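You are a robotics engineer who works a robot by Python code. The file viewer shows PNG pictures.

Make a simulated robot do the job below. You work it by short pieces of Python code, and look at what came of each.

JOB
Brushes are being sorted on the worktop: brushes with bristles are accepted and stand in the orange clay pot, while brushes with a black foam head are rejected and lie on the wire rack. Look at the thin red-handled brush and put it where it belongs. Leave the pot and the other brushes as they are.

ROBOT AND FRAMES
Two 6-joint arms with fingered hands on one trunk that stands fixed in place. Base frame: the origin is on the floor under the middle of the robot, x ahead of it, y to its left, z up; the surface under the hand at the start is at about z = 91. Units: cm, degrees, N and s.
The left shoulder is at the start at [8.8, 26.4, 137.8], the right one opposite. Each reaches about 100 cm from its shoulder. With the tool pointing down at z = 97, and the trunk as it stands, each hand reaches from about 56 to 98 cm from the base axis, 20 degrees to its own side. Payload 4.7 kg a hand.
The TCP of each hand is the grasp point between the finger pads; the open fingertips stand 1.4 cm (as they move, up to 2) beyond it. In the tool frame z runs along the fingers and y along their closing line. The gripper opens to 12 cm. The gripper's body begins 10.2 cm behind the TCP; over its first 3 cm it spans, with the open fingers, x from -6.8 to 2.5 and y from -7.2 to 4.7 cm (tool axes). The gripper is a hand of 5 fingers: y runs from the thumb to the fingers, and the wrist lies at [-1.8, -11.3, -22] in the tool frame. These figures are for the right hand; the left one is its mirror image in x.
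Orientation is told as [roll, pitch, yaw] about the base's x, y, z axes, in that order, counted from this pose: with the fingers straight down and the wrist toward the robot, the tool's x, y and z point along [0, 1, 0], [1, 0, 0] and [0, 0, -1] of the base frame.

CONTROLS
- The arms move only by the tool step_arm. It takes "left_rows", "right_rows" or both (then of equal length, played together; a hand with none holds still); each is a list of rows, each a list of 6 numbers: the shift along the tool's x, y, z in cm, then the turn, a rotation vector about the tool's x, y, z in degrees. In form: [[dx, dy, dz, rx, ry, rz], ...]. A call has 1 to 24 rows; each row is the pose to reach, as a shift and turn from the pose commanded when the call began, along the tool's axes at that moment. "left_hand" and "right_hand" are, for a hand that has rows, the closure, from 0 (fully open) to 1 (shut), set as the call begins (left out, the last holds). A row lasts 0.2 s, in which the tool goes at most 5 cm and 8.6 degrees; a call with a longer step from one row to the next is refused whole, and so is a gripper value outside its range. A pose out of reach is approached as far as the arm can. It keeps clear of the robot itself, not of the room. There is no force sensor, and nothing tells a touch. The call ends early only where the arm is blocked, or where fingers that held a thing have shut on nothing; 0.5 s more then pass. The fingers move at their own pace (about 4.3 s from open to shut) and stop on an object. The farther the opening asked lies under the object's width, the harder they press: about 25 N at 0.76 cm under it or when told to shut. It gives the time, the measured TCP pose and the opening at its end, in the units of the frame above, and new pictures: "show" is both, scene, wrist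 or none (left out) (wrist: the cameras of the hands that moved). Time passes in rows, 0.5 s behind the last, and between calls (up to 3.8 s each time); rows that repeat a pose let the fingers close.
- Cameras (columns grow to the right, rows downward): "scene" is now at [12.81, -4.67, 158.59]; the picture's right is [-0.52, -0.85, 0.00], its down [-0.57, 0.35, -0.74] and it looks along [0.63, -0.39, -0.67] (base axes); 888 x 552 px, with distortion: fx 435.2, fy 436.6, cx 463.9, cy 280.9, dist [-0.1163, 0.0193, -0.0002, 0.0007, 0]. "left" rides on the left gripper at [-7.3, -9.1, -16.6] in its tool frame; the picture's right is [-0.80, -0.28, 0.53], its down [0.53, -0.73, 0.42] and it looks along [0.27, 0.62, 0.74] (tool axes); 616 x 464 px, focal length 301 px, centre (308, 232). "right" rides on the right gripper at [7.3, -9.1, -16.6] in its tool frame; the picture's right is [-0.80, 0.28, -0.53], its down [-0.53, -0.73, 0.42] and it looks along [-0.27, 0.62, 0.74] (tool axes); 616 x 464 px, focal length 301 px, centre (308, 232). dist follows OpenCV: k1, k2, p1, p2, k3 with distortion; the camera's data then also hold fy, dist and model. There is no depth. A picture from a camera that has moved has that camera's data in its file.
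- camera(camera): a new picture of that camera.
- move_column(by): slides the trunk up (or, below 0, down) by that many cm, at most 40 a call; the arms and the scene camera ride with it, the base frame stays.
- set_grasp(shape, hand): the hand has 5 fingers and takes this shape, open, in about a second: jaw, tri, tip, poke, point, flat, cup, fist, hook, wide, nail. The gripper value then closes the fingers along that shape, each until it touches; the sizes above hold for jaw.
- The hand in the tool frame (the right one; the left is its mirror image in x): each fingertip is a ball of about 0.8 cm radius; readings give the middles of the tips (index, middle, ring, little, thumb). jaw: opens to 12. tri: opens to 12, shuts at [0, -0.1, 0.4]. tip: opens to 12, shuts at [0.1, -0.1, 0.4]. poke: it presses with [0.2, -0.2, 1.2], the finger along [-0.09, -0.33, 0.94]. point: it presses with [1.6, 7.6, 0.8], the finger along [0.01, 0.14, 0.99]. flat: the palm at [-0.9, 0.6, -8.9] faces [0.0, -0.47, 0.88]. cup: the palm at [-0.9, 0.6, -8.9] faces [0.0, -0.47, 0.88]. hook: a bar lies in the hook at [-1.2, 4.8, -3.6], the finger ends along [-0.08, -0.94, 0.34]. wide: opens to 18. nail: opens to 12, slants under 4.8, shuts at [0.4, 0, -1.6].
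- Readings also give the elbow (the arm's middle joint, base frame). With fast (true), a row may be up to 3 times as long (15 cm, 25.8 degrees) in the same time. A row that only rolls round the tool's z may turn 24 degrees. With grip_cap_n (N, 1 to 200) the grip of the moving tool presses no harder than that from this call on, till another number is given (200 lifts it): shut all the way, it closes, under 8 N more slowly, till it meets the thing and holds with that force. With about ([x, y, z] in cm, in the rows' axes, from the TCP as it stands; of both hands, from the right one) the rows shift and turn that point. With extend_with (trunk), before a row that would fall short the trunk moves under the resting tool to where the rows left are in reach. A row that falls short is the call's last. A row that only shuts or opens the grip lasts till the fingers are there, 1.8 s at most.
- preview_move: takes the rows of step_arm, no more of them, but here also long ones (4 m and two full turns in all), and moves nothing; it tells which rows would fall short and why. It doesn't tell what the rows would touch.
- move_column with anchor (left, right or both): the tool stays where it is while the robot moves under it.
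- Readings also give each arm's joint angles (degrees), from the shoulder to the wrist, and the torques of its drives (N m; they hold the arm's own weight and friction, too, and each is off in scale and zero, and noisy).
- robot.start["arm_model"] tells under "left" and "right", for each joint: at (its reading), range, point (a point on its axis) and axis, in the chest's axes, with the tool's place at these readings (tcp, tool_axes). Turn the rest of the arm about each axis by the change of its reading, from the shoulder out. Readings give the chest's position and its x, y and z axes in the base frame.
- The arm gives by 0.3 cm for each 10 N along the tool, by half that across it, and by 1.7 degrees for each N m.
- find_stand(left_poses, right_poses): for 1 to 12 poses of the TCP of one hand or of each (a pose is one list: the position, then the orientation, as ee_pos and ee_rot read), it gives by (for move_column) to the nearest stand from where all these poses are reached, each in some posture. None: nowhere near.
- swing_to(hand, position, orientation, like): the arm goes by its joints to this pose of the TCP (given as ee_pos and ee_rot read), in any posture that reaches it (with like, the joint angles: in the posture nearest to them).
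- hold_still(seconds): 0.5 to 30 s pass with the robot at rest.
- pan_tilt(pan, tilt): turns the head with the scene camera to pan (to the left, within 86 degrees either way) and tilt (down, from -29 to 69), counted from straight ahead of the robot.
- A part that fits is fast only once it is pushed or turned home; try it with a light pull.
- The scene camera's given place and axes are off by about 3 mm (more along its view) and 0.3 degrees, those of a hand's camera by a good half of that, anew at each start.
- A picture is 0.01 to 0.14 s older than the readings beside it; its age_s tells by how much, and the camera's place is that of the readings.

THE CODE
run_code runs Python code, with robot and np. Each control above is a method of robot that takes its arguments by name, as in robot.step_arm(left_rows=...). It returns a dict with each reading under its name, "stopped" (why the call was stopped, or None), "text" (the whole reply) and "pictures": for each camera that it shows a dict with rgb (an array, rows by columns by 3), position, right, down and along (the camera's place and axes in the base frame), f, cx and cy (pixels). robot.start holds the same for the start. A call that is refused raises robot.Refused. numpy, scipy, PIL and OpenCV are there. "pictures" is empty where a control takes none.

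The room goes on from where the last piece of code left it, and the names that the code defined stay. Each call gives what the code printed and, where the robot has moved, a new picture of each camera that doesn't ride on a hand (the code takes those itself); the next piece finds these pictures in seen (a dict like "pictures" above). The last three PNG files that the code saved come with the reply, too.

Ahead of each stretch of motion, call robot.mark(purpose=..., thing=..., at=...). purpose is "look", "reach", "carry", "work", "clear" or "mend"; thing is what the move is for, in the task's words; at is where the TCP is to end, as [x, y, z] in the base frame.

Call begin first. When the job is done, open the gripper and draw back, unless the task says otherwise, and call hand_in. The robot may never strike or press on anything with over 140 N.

Request:
begin()

```text
The code runs in /workdir/runs/start0.
clock: 0.0
left_ee_pos: [72.74, 7.55, 117.51]
left_ee_rot: [0.0, 0.1, 0.0]
left_gripper_width: 11.97
left_shape: jaw
left_fingertips: [[-0.7, 6.81, 0.41], [1.23, 6.84, 0.55], [3.27, 6.93, -0.05], [5.17, 6.68, -2.23], [-0.02, -6.87, 0.27]]
left_joint angles: [54.4, -4.7, 0.0, 98.1, -8.1, -113.5, 13.3]
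left_joint torques: [29.32, 0.29, -1.08, 5.8, -0.28, 1.12, 0.3]
left_elbow: [42.93, 17.17, 113.76]
right_ee_pos: [50.45, -40.57, 130.28]
right_ee_rot: [0.1, 0.1, 0.1]
right_gripper_width: 11.97
right_shape: jaw
right_fingertips: [[0.66, 6.82, 0.41], [-1.33, 6.77, 0.54], [-3.3, 6.9, -0.01], [-5.14, 6.64, -2.13], [0.03, -6.94, 0.31]]
right_joint angles: [40.8, 75.4, 0.0, 133.0, 78.1, -104.0, 53.0]
right_joint torques: [14.55, 17.24, -1.12, -0.82, -0.91, 0.95, -0.06]
right_elbow: [25.52, -65.93, 133.94]
trunk travel left (down, up): [-84.6, 9.4]
chest position: [0.58, -0.37, 136.78]
chest axes: [[1.0, 0.0, -0.0042], [0.0, 1.0, 0.002], [0.0042, -0.002, 1.0]]
head pan, tilt: [-31.3, 42.0]
at 0 s; pictures: scene
```

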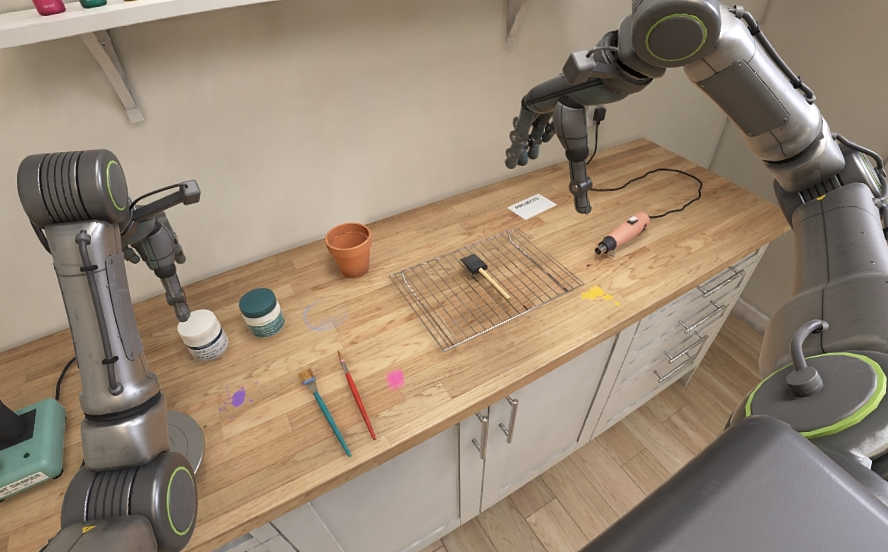

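```python
from PIL import Image
import cv2
S=robot.start
print(S.keys())
print(S['arm_model'])
p=S['pictures']['scene']
print({k:v for k,v in p.items() if k!='rgb'})
def crop(p,box,s,name):
    im=Image.fromarray(p['rgb']).crop(box); im=im.resize((im.width*s,im.height*s),Image.BICUBIC); im.save(name)
crop(p,(280,330,420,470),7,'a.png')
L=robot.camera(camera='left')['pictures']['left']
R=robot.camera(camera='right')['pictures']['right']
Image.fromarray(L['rgb']).save('l.png');Image.fromarray(R['rgb']).save('r.png')
print({k:v for k,v in L.items() if k!='rgb'})
print({k:v for k,v in R.items() if k!='rgb'})
```

```text
dict_keys(['stopped', 'text', 'clock', 'left_ee_pos', 'left_ee_rot', 'left_gripper_width', 'left_shape', 'left_fingertips', 'left_joint angles', 'left_joint torques', 'left_elbow', 'right_ee_pos', 'right_ee_rot', 'right_gripper_width', 'right_shape', 'right_fingertips', 'right_joint angles', 'right_joint torques', 'right_elbow', 'trunk travel left (down, up)', 'chest position', 'chest axes', 'head pan, tilt', 'pictures', 'arm_model'])
{'left': {'at': [54.39, -4.71, 0.0, 98.14, -8.1, -113.53, 13.31], 'range': [[-66.0, 170.0], [-23.0, 147.0], [0.0, 0.0], [2.0, 144.0], [-164.0, 164.0], [-115.0, 115.0], [-172.0, 172.0]], 'point': [[6.42, 19.41, 0.02], [8.23, 26.69, 0.91], [17.93, 24.15, -7.07], [42.43, 17.46, -23.16], [49.98, 14.55, -15.82], [60.31, 9.93, 3.24], [63.65, 9.92, -1.12]], 'axis': [[0.0012, -0.9559, -0.2936], [0.5789, -0.2387, 0.7797], [0.0, 0.0, 0.0], [-0.303, -0.9507, -0.0661], [-0.466, 0.2083, -0.8599], [-0.1828, -0.9736, -0.1367], [-0.6077, 0.0025, 0.7942]], 'slides': [False, False, False, False, False, False, False], 'tcp': [71.82, 8.07, -18.7], 'tool_axes': [[0.0, 1.0, -0.0032], [1.0, 0.0, 0.0074], [0.0074, -0.0032, -1.0]]}, 'right': {'at': [40.84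, 75.41, 0.0, 133.0, 78.1, -104.05, 53.02], 'range': [[-66.0, 170.0], [-23.0, 147.0], [0.0, 0.0], [2.0, 144.0], [-164.0, 164.0], [-115.0, 115.0], [-172.0, 172.0]], 'point': [[6.42, -18.85, 0.1], [7.88, -26.24, 0.64], [12.3, -38.16, -0.97], [25.05, -65.33, -2.71], [30.82, -58.99, 4.07], [37.83, -41.77, 16.15], [41.17, -41.79, 11.78]], 'axis': [[-0.0013, -0.9547, 0.2975], [-0.7538, -0.1945, -0.6276], [0.0, 0.0, 0.0], [-0.5592, -0.3114, 0.7683], [0.316, 0.7767, 0.5449], [0.6346, -0.6, 0.4871], [0.6074, -0.0024, -0.7944]], 'slides': [False, False, False, False, False, False, False], 'tcp': [49.33, -40.06, -5.81], 'tool_axes': [[-0.0001, 1.0, -0.003], [1.0, 0.0001, 0.0071], [0.0071, -0.003, -1.0]]}}
{'position': array([ 12.81,  -4.67, 158.59]), 'right': array([-5.201e-01, -8.541e-01,  5.000e-04]), 'down': array([-0.5747,  0.3496, -0.74  ]), 'along': array([ 0.6318, -0.3851, -0.6726]), 'f': 435.2, 'cx': 463.9, 'cy': 280.9, 'fy': 436.6, 'dist': array([-0.1163,  0.0193, -0.0002,  0.0007,  0.    ]), 'model': 'radial', 'age_s': 0.047}
{'position': array([ 63.78,   0.32, 134.14]), 'right': array([-0.2804, -0.803 , -0.5258]), 'down': array([-0.7339,  0.5324, -0.4218]), 'along': array([ 0.6188,  0.2676, -0.7386]), 'f': 301.1, 'cx': 308.0, 'cy': 232.0, 'age_s': 0.02}
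{'position': array([ 41.25, -33.3 , 147.04]), 'right': array([ 0.2809, -0.804 ,  0.5241]), 'down': array([-0.7334, -0.5321, -0.4232]), 'along': array([ 0.6191, -0.2654, -0.7391]), 'f': 301.1, 'cx': 308.0, 'cy': 232.0, 'age_s': 0.018}
at 0 s; pictures: a.png, l.png, r.png
```

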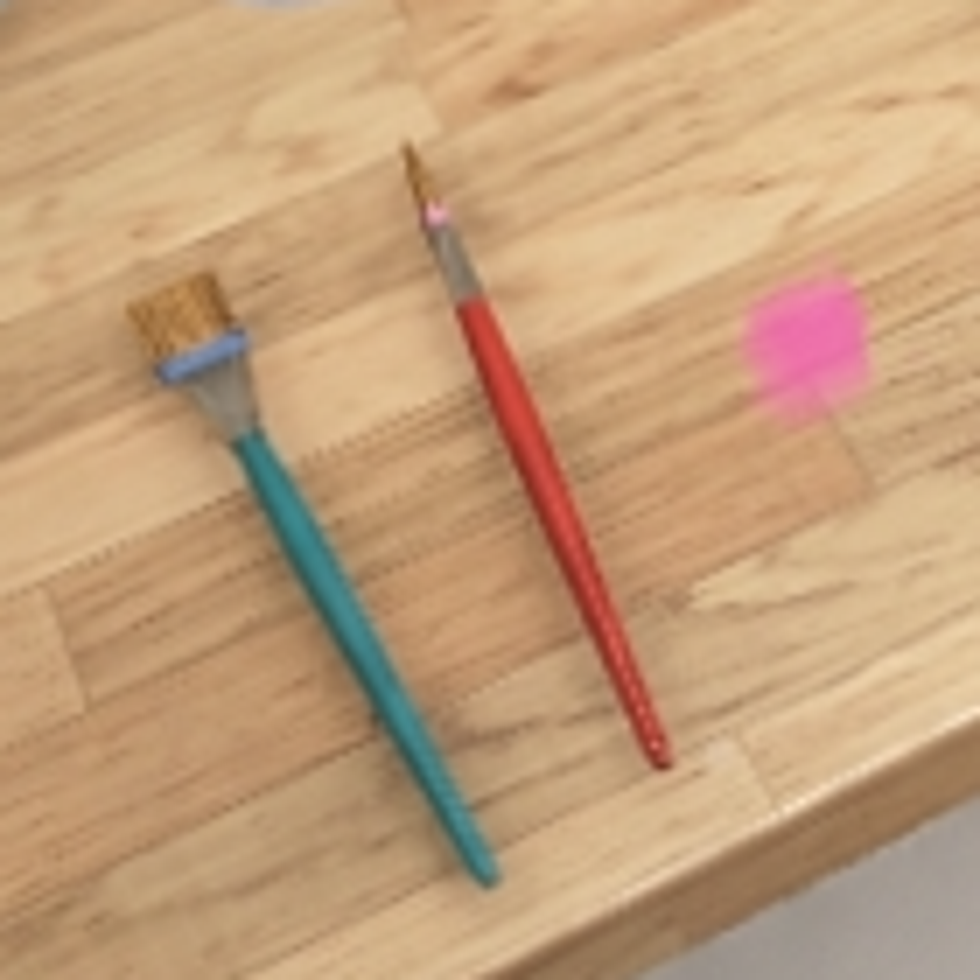

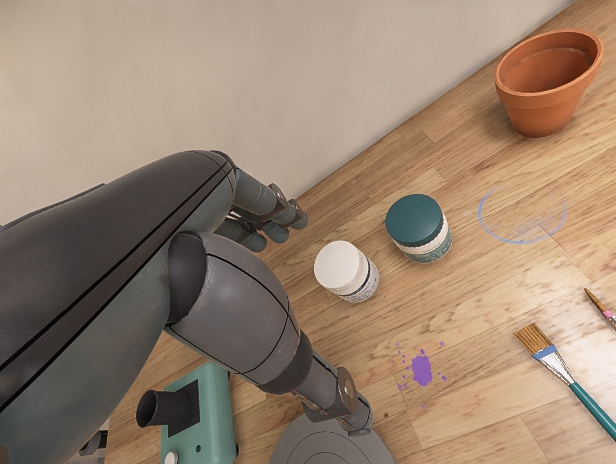

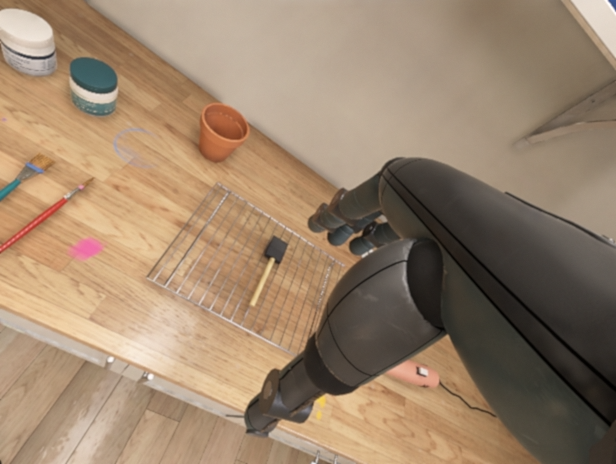

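```python
def ray(p,u,v):
    fy=p.get('fy',p['f'])
    K=np.array([[p['f'],0,p['cx']],[0,fy,p['cy']],[0,0,1.]])
    d=np.array(p.get('dist',np.zeros(5)),float)
    x,y=cv2.undistortPointsIter(np.array([[[u,v]]],float),K,d,None,None,(3,100,1e-9))[0,0]
    r=x*np.array(p['right'])+y*np.array(p['down'])+np.array(p['along'])
    return np.array(p['position'],float),r/np.linalg.norm(r)
def onz(p,u,v,z):
    o,r=ray(p,u,v); return o+r*(z-o[2])/r[2]
def tri(*obs):
    A=np.zeros((3,3));b=np.zeros(3);rs=[]
    for p,u,v in obs:
        o,r=ray(p,u,v);M=np.eye(3)-np.outer(r,r);A+=M;b+=M@o;rs.append((o,M))
    X=np.linalg.solve(A,b)
    return X,[round(float(np.linalg.norm(M@(X-o))),2) for o,M in rs]
def proj(p,X):
    X=np.atleast_2d(X)-np.array(p['position'])
    c=np.stack([X@np.array(p['right']),X@np.array(p['down']),X@np.array(p['along'])],1)
    fy=p.get('fy',p['f'])
    K=np.array([[p['f'],0,p['cx']],[0,fy,p['cy']],[0,0,1.]])
    return cv2.projectPoints(c,np.zeros(3),np.zeros(3),K,np.array(p.get('dist',np.zeros(5)),float))[0][:,0]
np.set_printoptions(precision=2,suppress=True)
P0=p
crop(P0,(310,210,390,290),10,'a.png')
crop(L,(480,15,616,151),7,'b.png')
crop(R,(185,90,265,170),10,'c.png')
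```

```text
at 0 s; pictures: a.png, b.png, c.png
```

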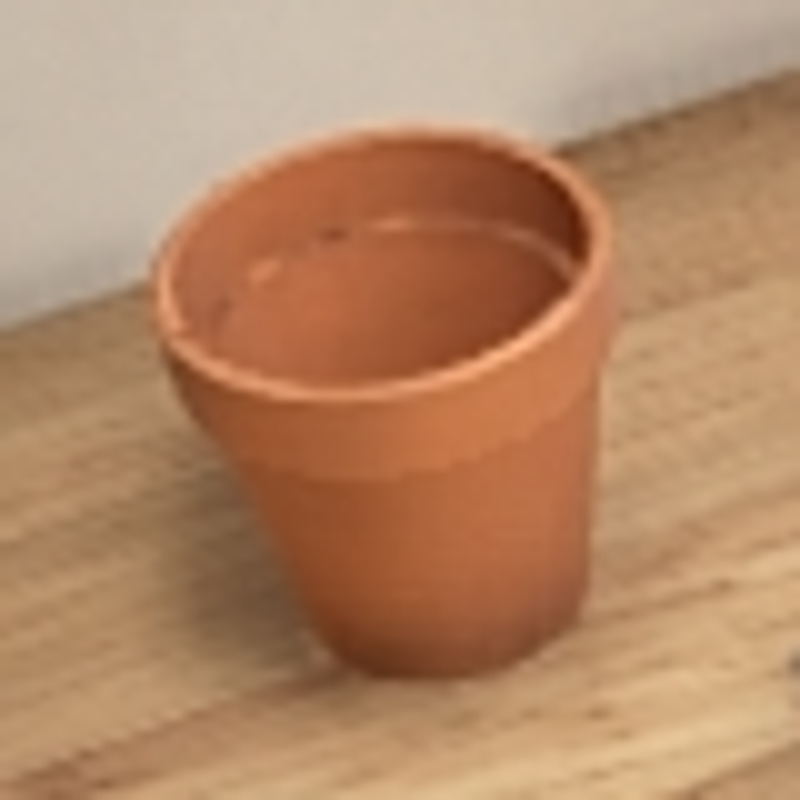

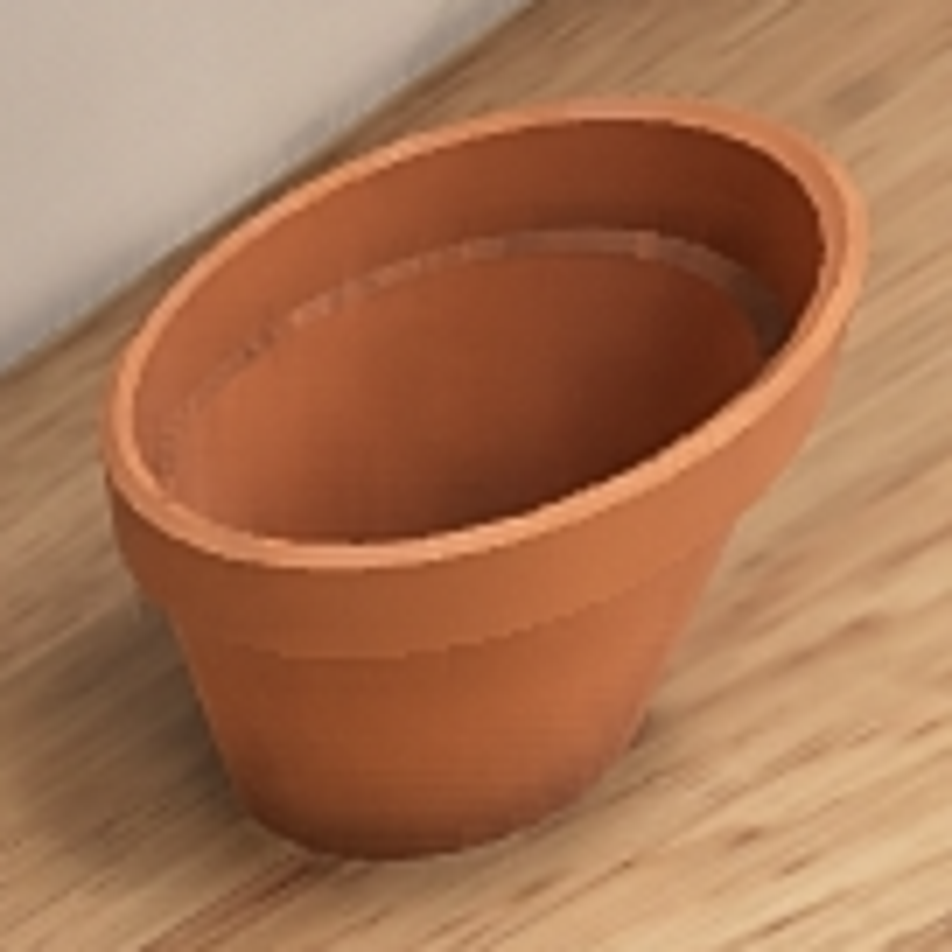

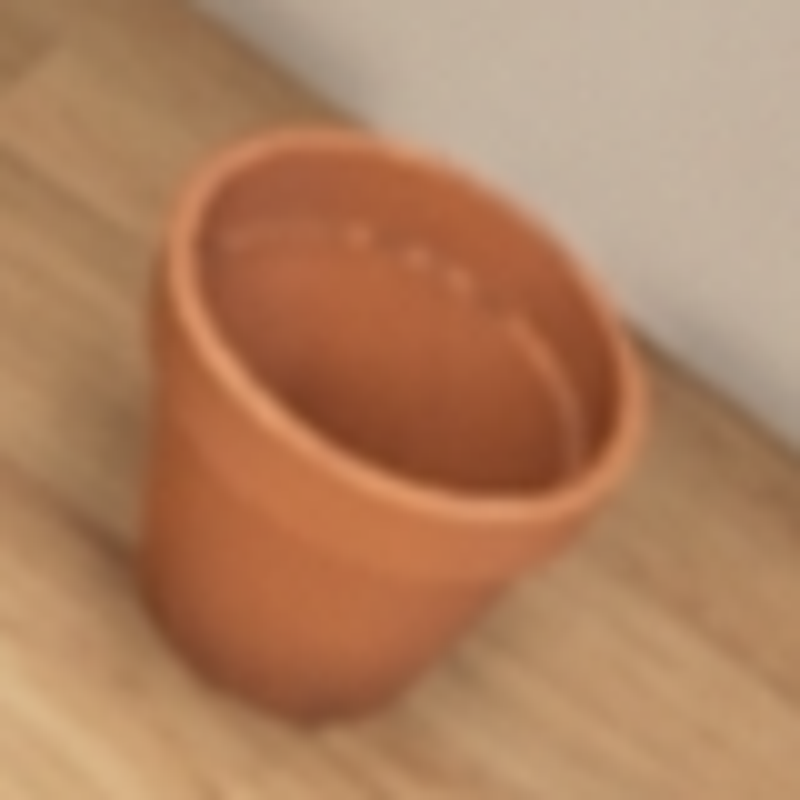

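```python
crop(L,(500,270,616,386),8,'b.png')
crop(R,(0,140,120,260),8,'c.png')
```

```text
at 0 s; pictures: b.png, c.png
```

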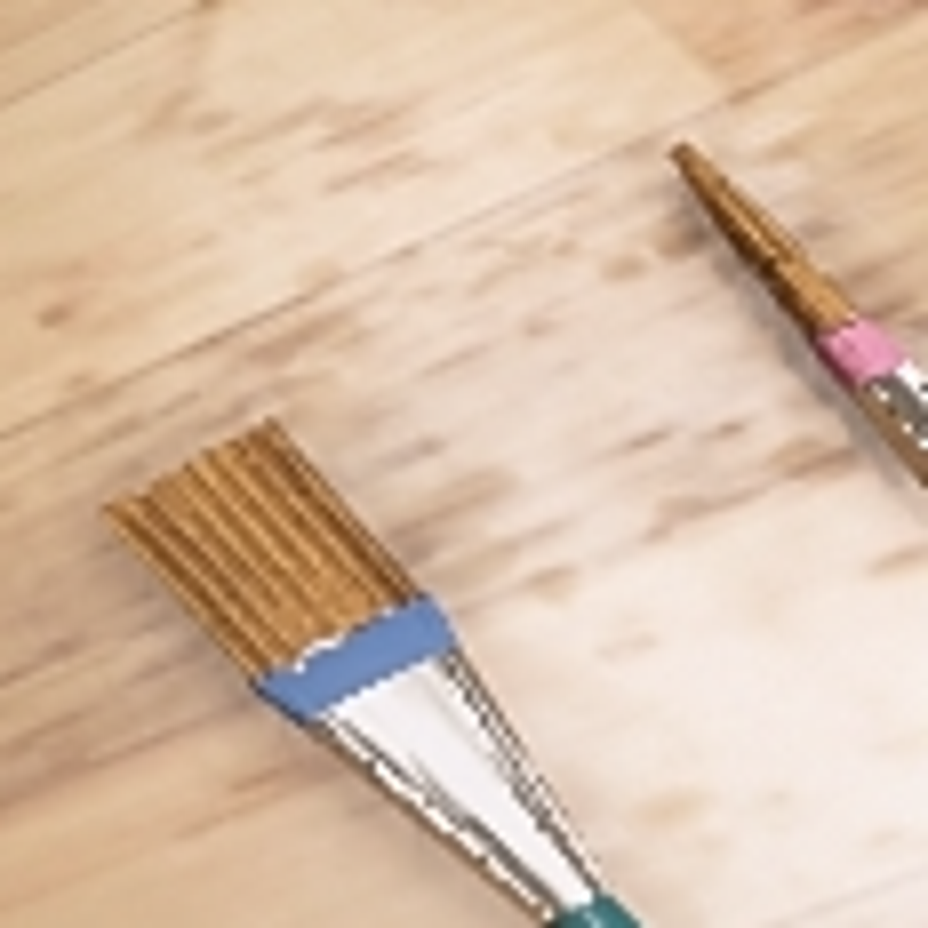

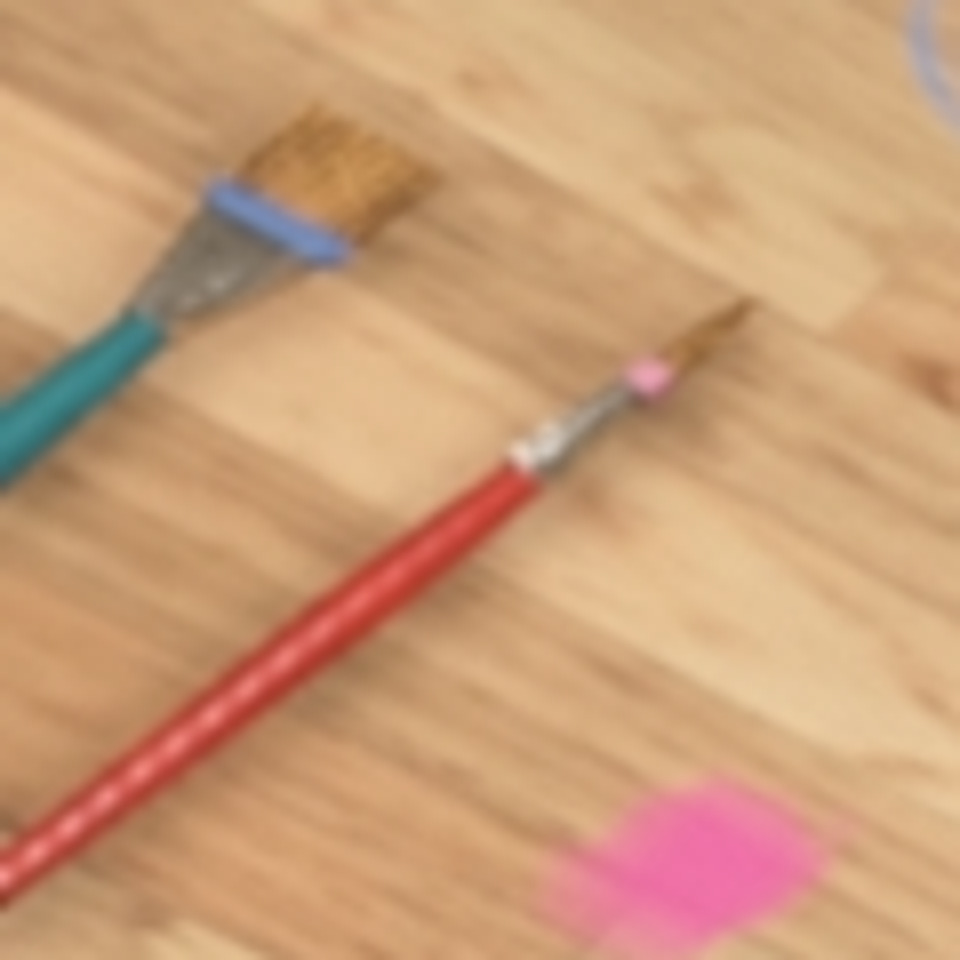

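```python
def cp(p,box,s): return lambda x,y:(p,box[0]+x/s-0.5,box[1]+y/s-0.5)
a=cp(P0,(280,330),7); b=cp(L,(500,270),8); c=cp(R,(0,140),8)
print('tip',tri(a(407,143),b(678,147),c(752,299)))
print('pink',tri(a(436,215),b(862,350),c(649,376)))
print('ferrule/handle',tri(a(471,302),c(524,472)))
print('teal corners',tri(a(125,302),b(103,508),c(316,100)),tri(a(212,268),b(272,418),c(442,175)))
print('teal ferr',tri(a(248,436),b(585,912),c(148,322)))
print('pink spot',tri(a(810,345),c(700,865)))
print('board corner',tri(a(442,133),b(728,97),c(829,330)))
print('purple',tri((P0,238,397.5),(L,421.5,370)))
for z in (91,91.4):
    print('red end',onz(*a(660,768),z),'teal end',onz(*a(490,885),z))
from scipy.optimize import least_squares
a2=cp(P0,(310,210),10); b2=cp(L,(480,15),7); c2=cp(R,(185,90),10)
rim=[a2(*q) for q in [(157,290),(200,200),(300,137),(410,121),(520,140),(590,190),(611,245),(580,305),(500,362),(400,398),(320,404),(230,385),(175,345)]]+[b2(*q) for q in [(104,440),(140,335),(250,220),(400,140),(600,98),(750,115),(835,165),(866,235),(830,335),(720,445),(550,530),(350,570),(200,550),(130,505)]]+[c2(*q) for q in [(168,240),(200,165),(310,127),(430,152),(540,220),(620,320),(647,400),(615,480),(520,521),(400,505),(280,440),(195,340)]]
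def res(x): return [np.linalg.norm(onz(*o,x[2])[:2]-x[:2])-x[3] for o in rim]
r=least_squares(res,[88,-22,101,5]);print(r.x,np.std(r.fun))
bot=[a2(*q) for q in [(330,655),(380,675),(450,679),(520,660),(580,620)]]+[b2(*q) for q in [(260,830),(330,855),(420,858),(520,830),(600,780)]]+[c2(*q) for q in [(145,600),(190,670),(260,712),(320,722),(390,700)]]
def res2(x): return [np.linalg.norm(onz(*o,91)[:2]-x[:2])-x[2] for o in bot]
r2=least_squares(res2,[88,-22,3]);print(r2.x,np.std(r2.fun))
print('wall',onz(*a2(0,330),91),onz(*a2(800,70),91),onz(*b2(0,378),91),onz(*b2(530,0),91))
print('front edge',onz(*a(980,705),91),onz(*a(450,975),91))
print('rack',onz(P0,390,274,92),onz(P0,446,350,92),onz(P0,583,285,92))
print('jar teal',tri((P0,257.5,301),(L,414,218),(R,93,73)),'white',tri((P0,198,326),(L,339,264),(R,25,26)))
```

```text
tip (array([ 71.04, -11.53,  91.83]), [0.34, 0.21, 0.27])
pink (array([ 68.12, -11.38,  91.94]), [0.36, 0.17, 0.26])
ferrule/handle (array([ 65.12, -11.05,  91.5 ]), [0.28, 0.28])
teal corners (array([70.06, -2.94, 91.43]), [0.32, 0.16, 0.22]) (array([70.2 , -5.43, 91.15]), [0.36, 0.24, 0.25])
teal ferr (array([63.91, -4.64, 91.75]), [0.39, 0.16, 0.26])
pink spot (array([ 59.89, -18.52,  90.62]), [0.22, 0.22])
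board corner (array([ 71.62, -12.69,  91.01]), [0.4, 0.19, 0.23])
purple (array([70.49,  8.49, 91.25]), [0.24, 0.24])
red end [ 50.57 -10.01  91.  ] teal end [49.82 -5.35 91.  ]
red end [50.35 -9.98 91.4 ] teal end [49.61 -5.35 91.4 ]
[ 93.19 -23.62 100.99   5.17] 0.34399886668627416
[-124186.18   34235.08  128912.67] 0.9717613276381944
wall [109.83 -16.73  91.  ] [109.66 -39.5   91.  ] [109.51 -25.21  91.  ] [109.57 -38.37  91.  ]
front edge [ 48.15 -17.4   91.  ] [48.22 -3.74 91.  ]
rack [ 86.31 -29.36  92.  ] [ 60.18 -29.48  92.  ] [ 60.13 -65.18  92.  ]
jar teal (array([85.54, -0.94, 98.45]), [0.38, 0.32, 0.22]) white (array([86.02, 11.26, 97.67]), [0.32, 0.42, 0.16])
at 0 s; pictures: none, as the robot has not moved
```

```python
from scipy.spatial.transform import Rotation as Rot, Slerp
R0=np.array([[0,1,0],[1,0,0],[0,0,-1.]]).T
def rpy2R(rpy): return Rot.from_euler('xyz',rpy,degrees=True).as_matrix()@R0
def R2rpy(M): return Rot.from_matrix(M@R0.T).as_euler('xyz',degrees=True)
AM=S['arm_model']['right']
Cp=np.array(S['chest position']);Ca=np.array(S['chest axes']).T
def fk(q,full=False):
    M=np.eye(3);t=np.zeros(3);pts=[]
    for i in range(7):
        pt=np.array(AM['point'][i]);pts.append(Cp+Ca@(M@pt+t))
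        if i==2: continue
        ax=np.array(AM['axis'][i]);Ri=Rot.from_rotvec(ax/np.linalg.norm(ax)*np.radians(q[i]-AM['at'][i])).as_matrix()
        t=M@(pt-Ri@pt)+t;M=M@Ri
    P=Cp+Ca@(M@np.array(AM['tcp'])+t);T=Ca@M@np.array(AM['tool_axes']).T
    return (P,T,np.array(pts)) if full else (P,T)
idx=[0,1,3,4,5,6];rg=np.array(AM['range'])[idx]
def ik(P,T,q0):
    def f(x):
        q=np.zeros(7);q[idx]=x;p_,t_=fk(q)
        return np.r_[p_-P,Rot.from_matrix(t_@T.T).as_rotvec()*30]
    r=least_squares(f,np.clip(np.array(q0)[idx],rg[:,0]+.01,rg[:,1]-.01),bounds=(rg[:,0],rg[:,1]))
    q=np.zeros(7);q[idx]=r.x;return q,np.linalg.norm(r.fun)
q0=np.array(S['right_joint angles']);print(fk(q0))
Tg=rpy2R([0,0,86]);Pg=np.array([63,-10.9,91.5])
qg,e=ik(Pg,Tg,q0);print('grasp',qg,e,fk(qg,True)[2][[3,5]])
for lean in (10,20,30):
  for az in (-60,-40,-20,0,20,40,60):
    T=Rot.from_euler('z',az,degrees=True).as_matrix()@Rot.from_euler('y',-(90-lean),degrees=True).as_matrix()@rpy2R([0,0,90])
    P=np.array([93.2,-23.6,92])-13*T[:,0]
    q,e=ik(P,T,qg);print(lean,az,P,q.round(0),round(e,2),fk(q,True)[2][[3,5]].round(0).tolist(),'cam',(P+T@[7.3,-9.1,-16.6]).round(0))
```

```text
(array([ 49.89, -40.41, 130.66]), array([[-0.,  1.,  0.],
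       [ 1.,  0., -0.],
       [-0.,  0., -1.]]))
grasp [  32.83    4.17    0.     83.87   43.45 -101.99  -63.94] 4.4170934105603e-14 [[ 33.5  -27.29 102.6 ]
 [ 63.99 -22.34 113.54]]
10 -60 [ 94.33 -25.55 104.8 ] [ 50.  -1.   0.  46. -67. -39. -11.] 0.0 [[42.0, -21.0, 111.0], [74.0, -13.0, 110.0]] cam [ 78. -15. 100.]
10 -40 [ 94.93 -25.05 104.8 ] [ 43.   4.   0.  60. -28. -23. -49.] 0.0 [[39.0, -26.0, 107.0], [71.0, -20.0, 110.0]] cam [ 76. -21. 100.]
10 -20 [ 95.32 -24.37 104.8 ] [  41.   11.    0.   61.   43.  -21. -114.] 0.0 [[39.0, -31.0, 107.0], [71.0, -28.0, 110.0]] cam [ 76. -27. 100.]
10 0 [ 95.46 -23.6  104.8 ] [  45.   17.    0.   49.   89.  -38. -156.] 0.0 [[41.0, -35.0, 111.0], [74.0, -35.0, 110.0]] cam [ 78. -33. 100.]
10 20 [ 95.32 -22.83 104.8 ] [  54.   21.    0.   31.  101.  -60. -172.] 2.16 [[45.0, -36.0, 117.0], [77.0, -40.0, 112.0]] cam [ 82. -37. 100.]
10 40 [ 94.93 -22.15 104.8 ] [  57.   23.    0.   28.   99.  -76. -172.] 7.43 [[46.0, -37.0, 119.0], [78.0, -41.0, 115.0]] cam [ 87. -40. 100.]
10 60 [ 94.33 -21.65 104.8 ] [  59.   24.    0.   28.   96.  -89. -172.] 13.09 [[47.0, -37.0, 121.0], [79.0, -42.0, 117.0]] cam [ 93. -41. 100.]
20 -60 [ 95.42 -27.45 104.22] [ 53.   2.   0.  47. -48. -41. -19.] 0.0 [[44.0, -23.0, 113.0], [76.0, -16.0, 113.0]] cam [ 78. -16. 103.]
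20 -40 [ 96.61 -26.46 104.22] [ 47.   7.   0.  56. -12. -29. -55.] 0.0 [[42.0, -27.0, 110.0], [74.0, -22.0, 113.0]] cam [ 77. -22. 103.]
20 -20 [ 97.38 -25.12 104.22] [  47.   13.    0.   54.   41.  -28. -105.] 0.0 [[42.0, -31.0, 111.0], [75.0, -29.0, 113.0]] cam [ 77. -27. 103.]
20 0 [ 97.65 -23.6  104.22] [  53.   18.    0.   38.   82.  -42. -147.] 0.0 [[45.0, -34.0, 116.0], [78.0, -35.0, 113.0]] cam [ 80. -33. 103.]
20 20 [ 97.38 -22.08 104.22] [  64.   21.    0.   14.   96.  -61. -172.] 2.44 [[49.0, -34.0, 124.0], [80.0, -38.0, 114.0]] cam [ 83. -37. 103.]
20 40 [ 96.61 -20.74 104.22] [  63.   22.    0.   17.   92.  -76. -172.] 7.39 [[49.0, -34.0, 124.0], [80.0, -39.0, 116.0]] cam [ 89. -39. 103.]
20 60 [ 95.42 -19.75 104.22] [  63.   22.    0.   22.   88.  -89. -172.] 12.51 [[48.0, -35.0, 124.0], [81.0, -39.0, 119.0]] cam [ 94. -40. 103.]
30 -60 [ 96.45 -29.23 103.26] [ 56.   6.   0.  43. -32. -42. -23.] 0.0 [[45.0, -25.0, 115.0], [78.0, -19.0, 116.0]] cam [ 80. -18. 105.]
30 -40 [ 98.18 -27.78 103.26] [ 53.  10.   0.  48.   2. -33. -59.] 0.0 [[44.0, -28.0, 114.0], [77.0, -25.0, 116.0]] cam [ 79. -23. 105.]
30 -20 [ 99.31 -25.82 103.26] [  55.   15.    0.   41.   47.  -33. -105.] 0.0 [[46.0, -31.0, 116.0], [78.0, -30.0, 116.0]] cam [ 79. -28. 105.]
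30 0 [ 99.7  -23.6  103.26] [  68.   18.    0.   10.   86.  -45. -154.] 0.62 [[50.0, -31.0, 126.0], [81.0, -35.0, 116.0]] cam [ 82. -33. 105.]
30 20 [ 99.31 -21.38 103.26] [  68.   20.    0.   10.   87.  -60. -163.] 4.55 [[50.0, -32.0, 126.0], [81.0, -36.0, 117.0]] cam [ 85. -36. 105.]
30 40 [ 98.18 -19.42 103.26] [  69.   20.    0.   10.   85.  -74. -170.] 8.61 [[50.0, -32.0, 127.0], [81.0, -37.0, 118.0]] cam [ 90. -38. 105.]
30 60 [ 96.45 -17.97 103.26] [  68.   20.    0.   15.   80.  -87. -172.] 12.65 [[50.0, -32.0, 126.0], [82.0, -36.0, 120.0]] cam [ 95. -38. 105.]
at 0 s; pictures: none, as the robot has not moved
```

```python
robot.mark(purpose='reach',thing='thin red-handled brush',at=[63.3,-10.9,91.5])
r=robot.set_grasp(shape='nail',hand='right');print(r['text'])
```

```text
clock: 0.9
left_ee_pos: [72.69, 7.53, 117.52]
left_ee_rot: [0.1, 0.1, 0.0]
left_gripper_width: 11.97
left_shape: jaw
left_fingertips: [[-0.7, 6.81, 0.41], [1.23, 6.84, 0.55], [3.27, 6.93, -0.05], [5.17, 6.68, -2.23], [-0.02, -6.87, 0.27]]
left_joint angles: [54.4, -4.8, 0.0, 98.1, -8.2, -113.6, 13.3]
left_joint torques: [29.51, 0.23, -1.26, 6.4, -0.22, 1.14, 0.33]
left_elbow: [42.93, 17.17, 113.76]
right_ee_pos: [50.42, -40.59, 130.26]
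right_ee_rot: [0.1, 0.1, 0.1]
right_gripper_width: 11.6
right_shape: nail
right_fingertips: [[0.14, 6.39, 0.58], [-1.06, -0.43, -5.04], [-3.03, -0.82, -6.33], [-4.32, -1.14, -6.65], [-0.07, -6.89, 0.24]]
right_joint angles: [40.8, 75.5, 0.0, 133.0, 78.1, -104.0, 53.0]
right_joint torques: [14.56, 16.44, -0.99, -0.87, -0.84, 0.64, -0.14]
right_elbow: [25.52, -65.93, 133.94]
trunk travel left (down, up): [-84.6, 9.4]
chest position: [0.56, -0.37, 136.78]
chest axes: [[1.0, 0.0, -0.0041], [0.0, 1.0, 0.002], [0.0041, -0.002, 1.0]]
head pan, tilt: [-31.3, 42.0]
at 1 s; pictures: scene
```

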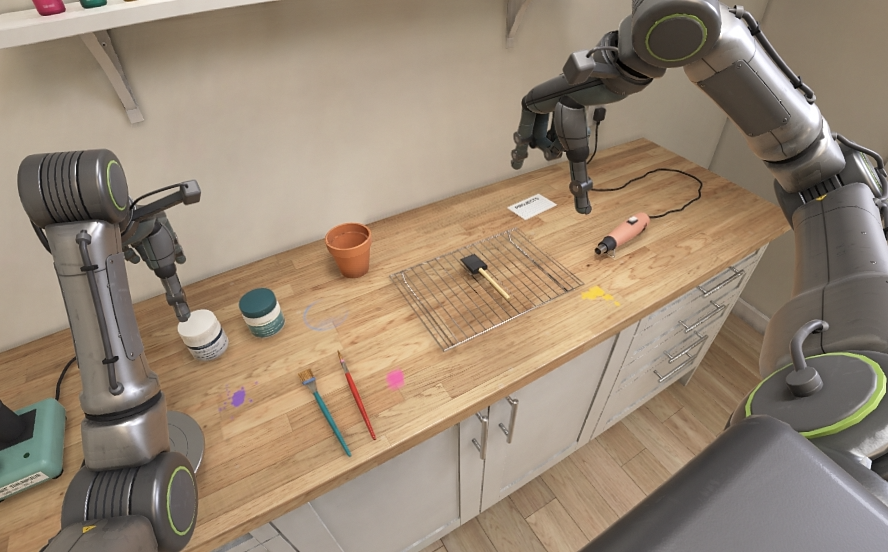

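```python
cur=[np.array([50.43,-40.58,130.27]),rpy2R([0.05,0.1,0.05])]
def ease(n):
    t=np.arange(1,n+1)/n; return 0.5*(3*t**2-2*t**3)+0.5*(0.5-0.5*np.cos(np.pi*t))
def rows_of(poses):
    P,T=cur
    return [list(map(float,np.r_[T.T@(p_-P),Rot.from_matrix(T.T@t_).as_rotvec(degrees=True)])) for p_,t_ in poses]
def path(P1,T1,n,ctrl=None):
    P,T=cur;sl=Slerp([0,1],Rot.from_matrix([T,T1]));out=[]
    pts=[P]+[np.array(c_,float) for c_ in (ctrl or [])]+[np.array(P1,float)]
    for s in ease(n):
        s=min(s,1.);q=list(pts)
        while len(q)>1:q=[(1-s)*q[i]+s*q[i+1] for i in range(len(q)-1)]
        out.append((q[0],sl(s).as_matrix()))
    return out
def check(poses,q):
    pp,tt=cur
    for P,T in poses:
        q,e=ik(P,T,q);print(P,q.round(0),round(e,2),'step',round(np.linalg.norm(P-pp),1),round(np.degrees(Rot.from_matrix(tt.T@T).magnitude()),1));pp,tt=P,T
def go(poses,**k):
    r=robot.step_arm(right_rows=rows_of(poses),**k)
    cur[0],cur[1]=poses[-1]
    for n in ['stopped','clock','right_ee_pos','right_ee_rot','right_gripper_width','right_fingertips','right_joint angles','right_joint torques','chest position']: print(n,r[n])
    print('cmd',cur[0],R2rpy(cur[1]))
    return r
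Tg=rpy2R([0,0,85.7])
ps=path([63.6,-10.9,96.5],Tg,19,ctrl=[[63,-13,112]])
check(ps,q0)
print(robot.preview_move(right_rows=rows_of(ps))['text'])
```

```text
[ 50.62 -40.17 130.  ] [  41.   73.    0.  132.   77. -105.   52.] 0.0 step 0.5 0.6
[ 51.15 -39.   129.21] [  42.   69.    0.  133.   75. -108.   50.] 0.0 step 1.5 1.8
[ 51.98 -37.18 127.96] [  42.   63.    0.  133.   72. -111.   48.] 0.0 step 2.4 3.0
[ 53.05 -34.83 126.29] [  43.   56.    0.  133.   68. -114.   44.] 0.0 step 3.1 4.0
[ 54.28 -32.11 124.27] [  42.   49.    0.  132.   64. -115.   38.] 0.22 step 3.6 4.8
[ 55.61 -29.18 121.96] [  41.   43.    0.  130.   60. -115.   30.] 0.6 step 4.0 5.6
[ 56.95 -26.2  119.45] [  40.   35.    0.  128.   55. -115.   21.] 0.74 step 4.1 6.2
[ 58.25 -23.3  116.79] [  39.   28.    0.  125.   51. -115.   11.] 0.55 step 4.1 6.6
[ 59.46 -20.61 114.06] [  38.   21.    0.  121.   47. -115.    1.] 0.05 step 4.0 6.8
[ 60.52 -18.21 111.33] [  37.   17.    0.  117.   45. -113.   -8.] 0.0 step 3.8 6.9
[ 61.42 -16.17 108.68] [  37.   13.    0.  112.   44. -111.  -17.] 0.0 step 3.5 6.8
[ 62.14 -14.52 106.15] [  36.   11.    0.  107.   44. -109.  -26.] 0.0 step 3.1 6.6
[ 62.68 -13.24 103.82] [  36.    9.    0.  103.   44. -108.  -34.] 0.0 step 2.7 6.2
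[ 63.07 -12.3  101.73] [  36.    8.    0.   98.   45. -107.  -41.] 0.0 step 2.3 5.6
[ 63.32 -11.67  99.94] [  36.    7.    0.   95.   45. -107.  -47.] 0.0 step 1.9 4.8
[ 63.48 -11.27  98.48] [  36.    6.    0.   92.   45. -106.  -52.] 0.0 step 1.5 4.0
[ 63.56 -11.04  97.4 ] [  36.    6.    0.   89.   46. -106.  -55.] 0.0 step 1.1 3.0
[ 63.59 -10.93  96.73] [  36.    6.    0.   88.   46. -106.  -58.] 0.0 step 0.7 1.8
[ 63.6 -10.9  96.5] [  36.    5.    0.   87.   46. -106.  -59.] 0.0 step 0.2 0.6
right hand would fall short: row 6, 7, 8 (row 6: joint 5 at its end (1 is at the shoulder); short by 1.1 cm and 1.0 degrees; another posture of the arm reaches the last pose; with extend_with the robot looks for a place from which the rows are in reach)
right fingertips at the last pose, as now bent (base frame): [[63.9, -4.4, 96.3], [64.6, -11.4, 101.8], [66.4, -11.8, 103.2], [67.7, -12.2, 103.4], [63.0, -17.7, 96.6]]
at 1 s; pictures: scene
```

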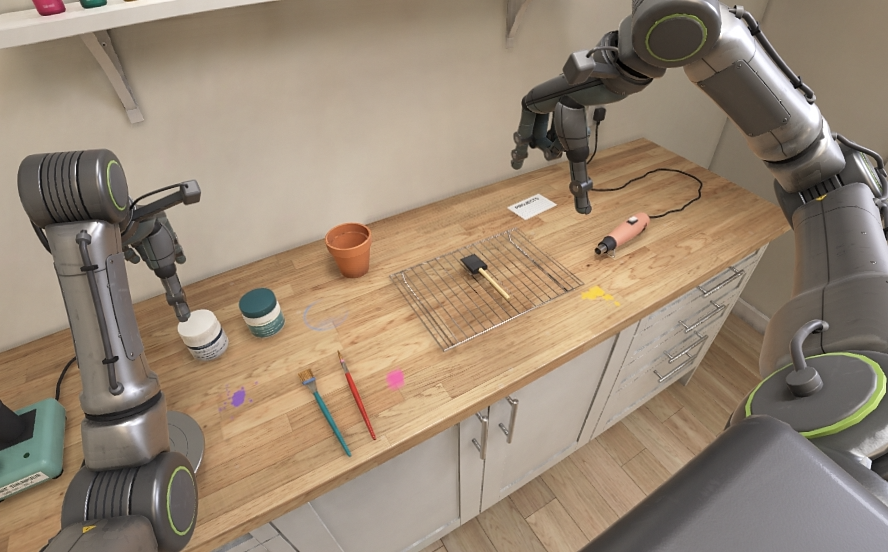

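```python
ps=path([63.6,-10.9,95.5],Tg,19,ctrl=[[58.5,-23,110]])
check(ps,q0)
print(robot.preview_move(right_rows=rows_of(ps))['text'])
```

```text
[ 50.55 -40.32 129.97] [  40.   74.    0.  132.   77. -105.   51.] 0.0 step 0.4 0.6
[ 50.9  -39.56 129.1 ] [  40.   71.    0.  133.   76. -105.   50.] 0.0 step 1.2 1.8
[ 51.44 -38.37 127.72] [  40.   68.    0.  133.   74. -106.   47.] 0.0 step 1.9 3.0
[ 52.17 -36.78 125.89] [  39.   63.    0.  133.   71. -107.   43.] 0.0 step 2.5 4.0
[ 53.03 -34.88 123.69] [  38.   57.    0.  132.   68. -108.   38.] 0.0 step 3.0 4.8
[ 54.01 -32.74 121.2 ] [  37.   50.    0.  132.   65. -109.   31.] 0.0 step 3.4 5.6
[ 55.05 -30.42 118.51] [  36.   44.    0.  130.   61. -109.   23.] 0.0 step 3.7 6.2
[ 56.13 -28.01 115.7 ] [  35.   37.    0.  127.   58. -109.   13.] 0.0 step 3.9 6.6
[ 57.22 -25.58 112.86] [  33.   31.    0.  124.   55. -109.    3.] 0.0 step 3.9 6.8
[ 58.28 -23.18 110.05] [  33.   25.    0.  120.   53. -109.   -7.] 0.0 step 3.8 6.9
[ 59.3  -20.88 107.35] [  32.   21.    0.  115.   51. -108.  -16.] 0.0 step 3.7 6.8
[ 60.23 -18.74 104.82] [  32.   17.    0.  110.   49. -107.  -26.] 0.0 step 3.4 6.6
[ 61.08 -16.79 102.52] [  32.   13.    0.  105.   48. -107.  -34.] 0.0 step 3.1 6.2
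[ 61.82 -15.08 100.48] [  33.   11.    0.  100.   47. -106.  -41.] 0.0 step 2.8 5.6
[ 62.44 -13.62  98.76] [  34.    9.    0.   96.   47. -106.  -48.] 0.0 step 2.3 4.8
[ 62.94 -12.46  97.37] [  34.    7.    0.   92.   46. -106.  -53.] 0.0 step 1.9 4.0
[ 63.3  -11.61  96.35] [  35.    6.    0.   89.   46. -105.  -56.] 0.0 step 1.4 3.0
[ 63.52 -11.08  95.72] [  35.    5.    0.   87.   46. -105.  -59.] 0.0 step 0.9 1.8
[ 63.6 -10.9  95.5] [  36.    5.    0.   86.   45. -105.  -60.] 0.0 step 0.3 0.6
every row is in reach
right fingertips at the last pose, as now bent (base frame): [[63.9, -4.4, 95.3], [64.6, -11.4, 100.8], [66.4, -11.8, 102.2], [67.7, -12.2, 102.4], [63.0, -17.7, 95.6]]
at 1 s; pictures: scene
```

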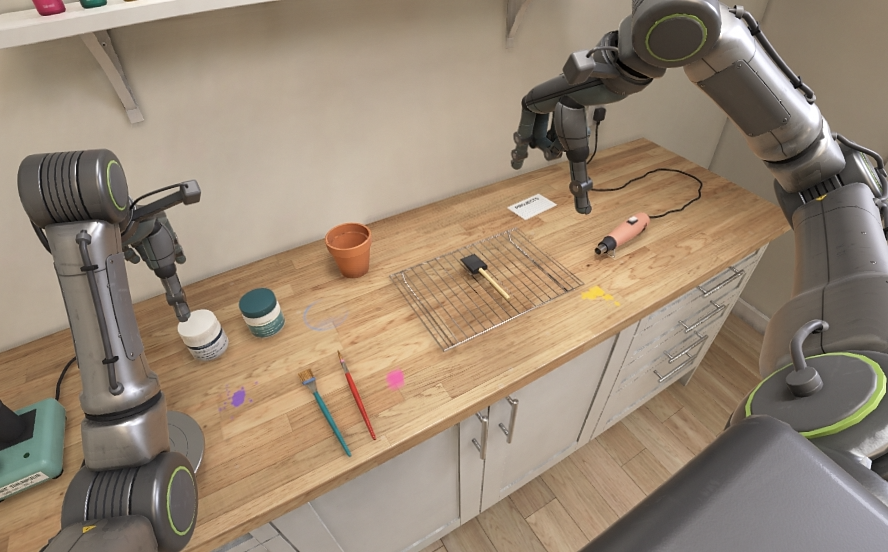

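```python
robot.mark(purpose='reach',thing='thin red-handled brush',at=[63.6,-10.9,95.5])
r=go(ps,right_hand=0.8,show='both')
H1=r['pictures']['right'];P1=r['pictures']['scene'];rH=r
L1=robot.camera(camera='left')['pictures']['left']
crop(H1,(0,0,616,464),2,'a.png');crop(P1,(260,280,440,460),5,'b.png');crop(L1,(0,0,616,464),1,'c.png')
```

```text
stopped None
clock 6.0
right_ee_pos [63.59, -10.87, 95.77]
right_ee_rot [-0.1, -0.2, 85.5]
right_gripper_width 2.4
right_fingertips [[0.27, 1.99, -1.52], [-1.06, -0.51, -5.56], [-3.06, -0.82, -6.45], [-4.31, -1.06, -7.38], [0.34, -2.04, -1.73]]
right_joint angles [35.0, 5.2, 0.0, 88.4, 45.6, -105.8, -58.7]
right_joint torques [21.46, 3.46, -0.74, 9.34, 1.24, 0.46, -0.01]
chest position [0.69, -0.16, 136.82]
cmd [ 63.6 -10.9  95.5] [ 0.   0.  85.7]
at 6 s; pictures: scene, a.png, b.png, c.png
```

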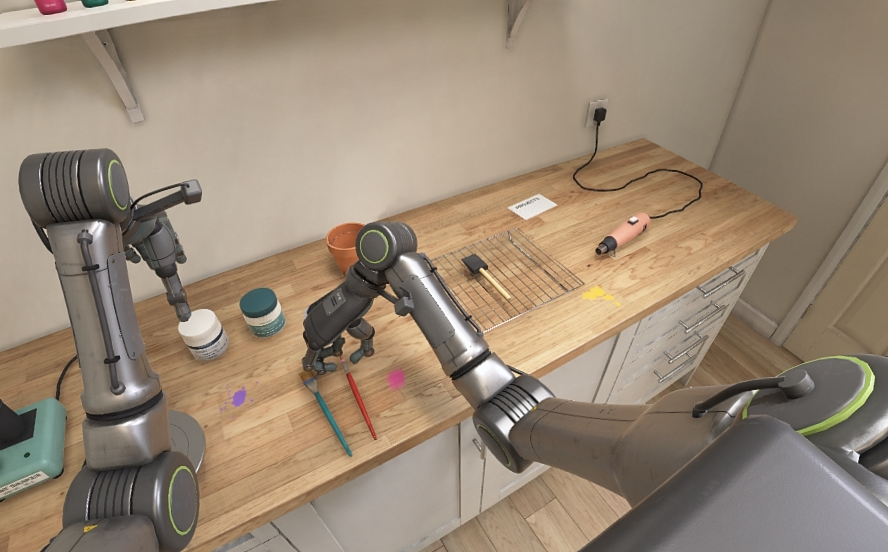

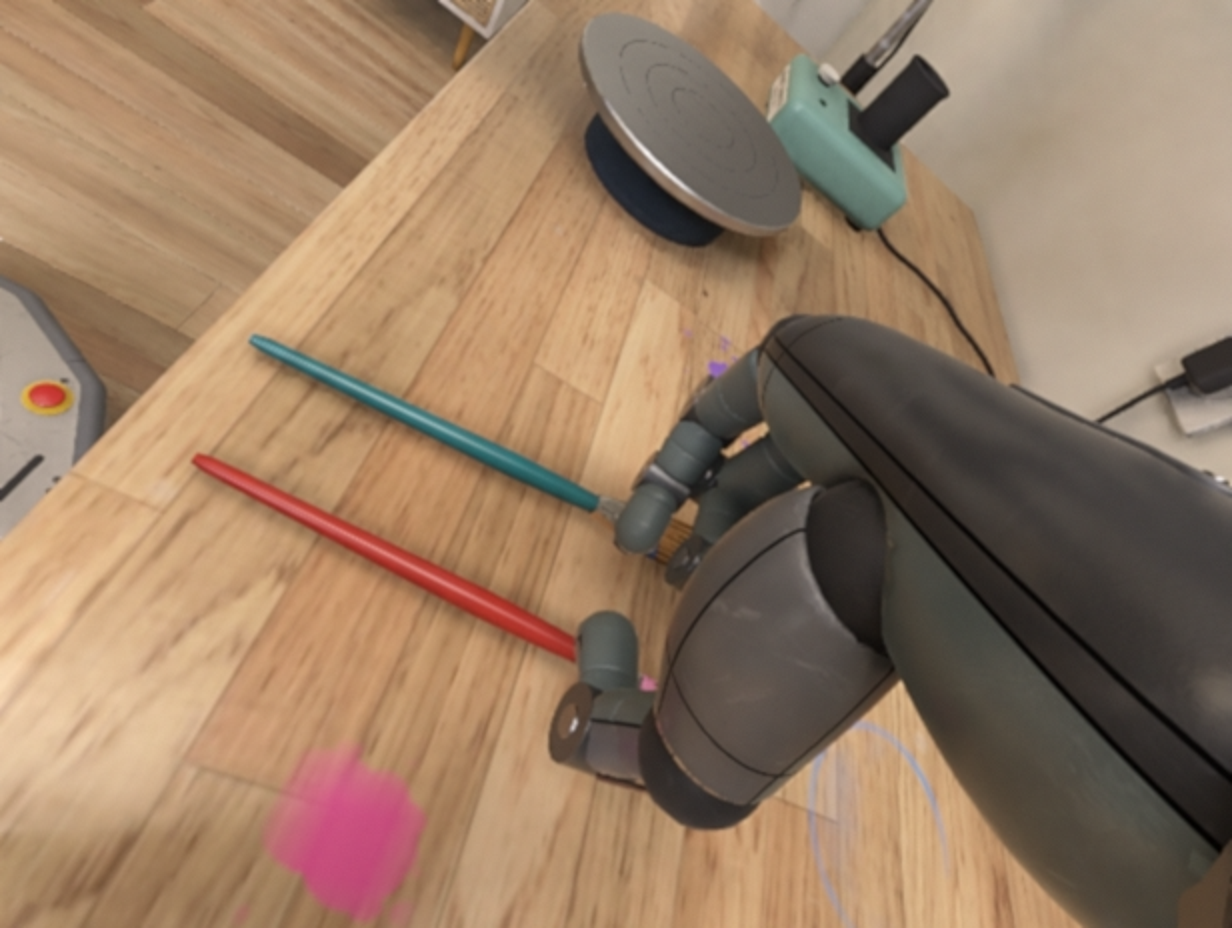

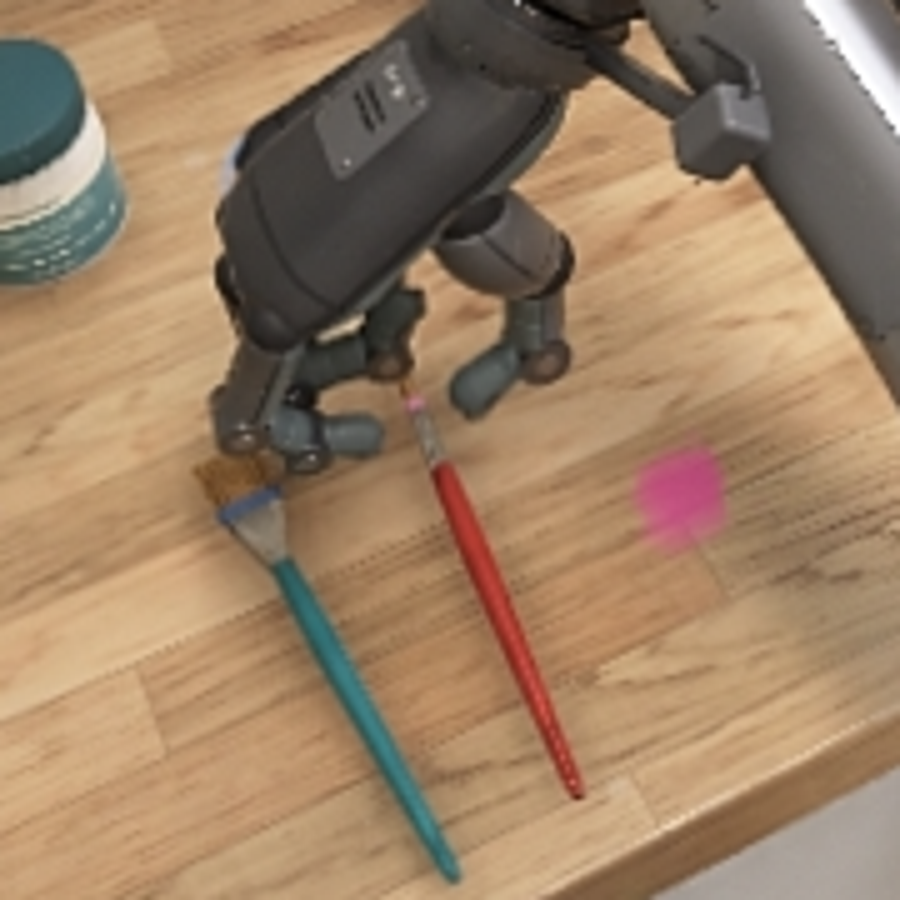

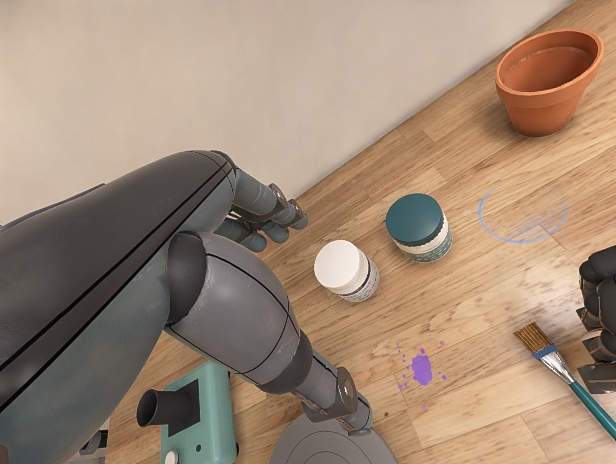

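```python
r=robot.camera(camera='right');H1=r['pictures']['right'];print(r['text'])
P1=robot.camera(camera='scene')['pictures']['scene']
L1=robot.camera(camera='left')['pictures']['left']
crop(H1,(230,170,410,410),5,'a.png');crop(P1,(290,320,390,420),10,'b.png');crop(L1,(496,230,616,450),5,'c.png')
print({k:v for k,v in H1.items() if k!='rgb'})
```

```text
taken
{'position': array([ 55.52, -19.46, 112.31]), 'right': array([0.82, 0.21, 0.53]), 'down': array([ 0.47, -0.77, -0.43]), 'along': array([ 0.32,  0.6 , -0.73]), 'f': 301.1, 'cx': 308.0, 'cy': 232.0, 'age_s': 0.042}
at 6 s; pictures: a.png, b.png, c.png
```

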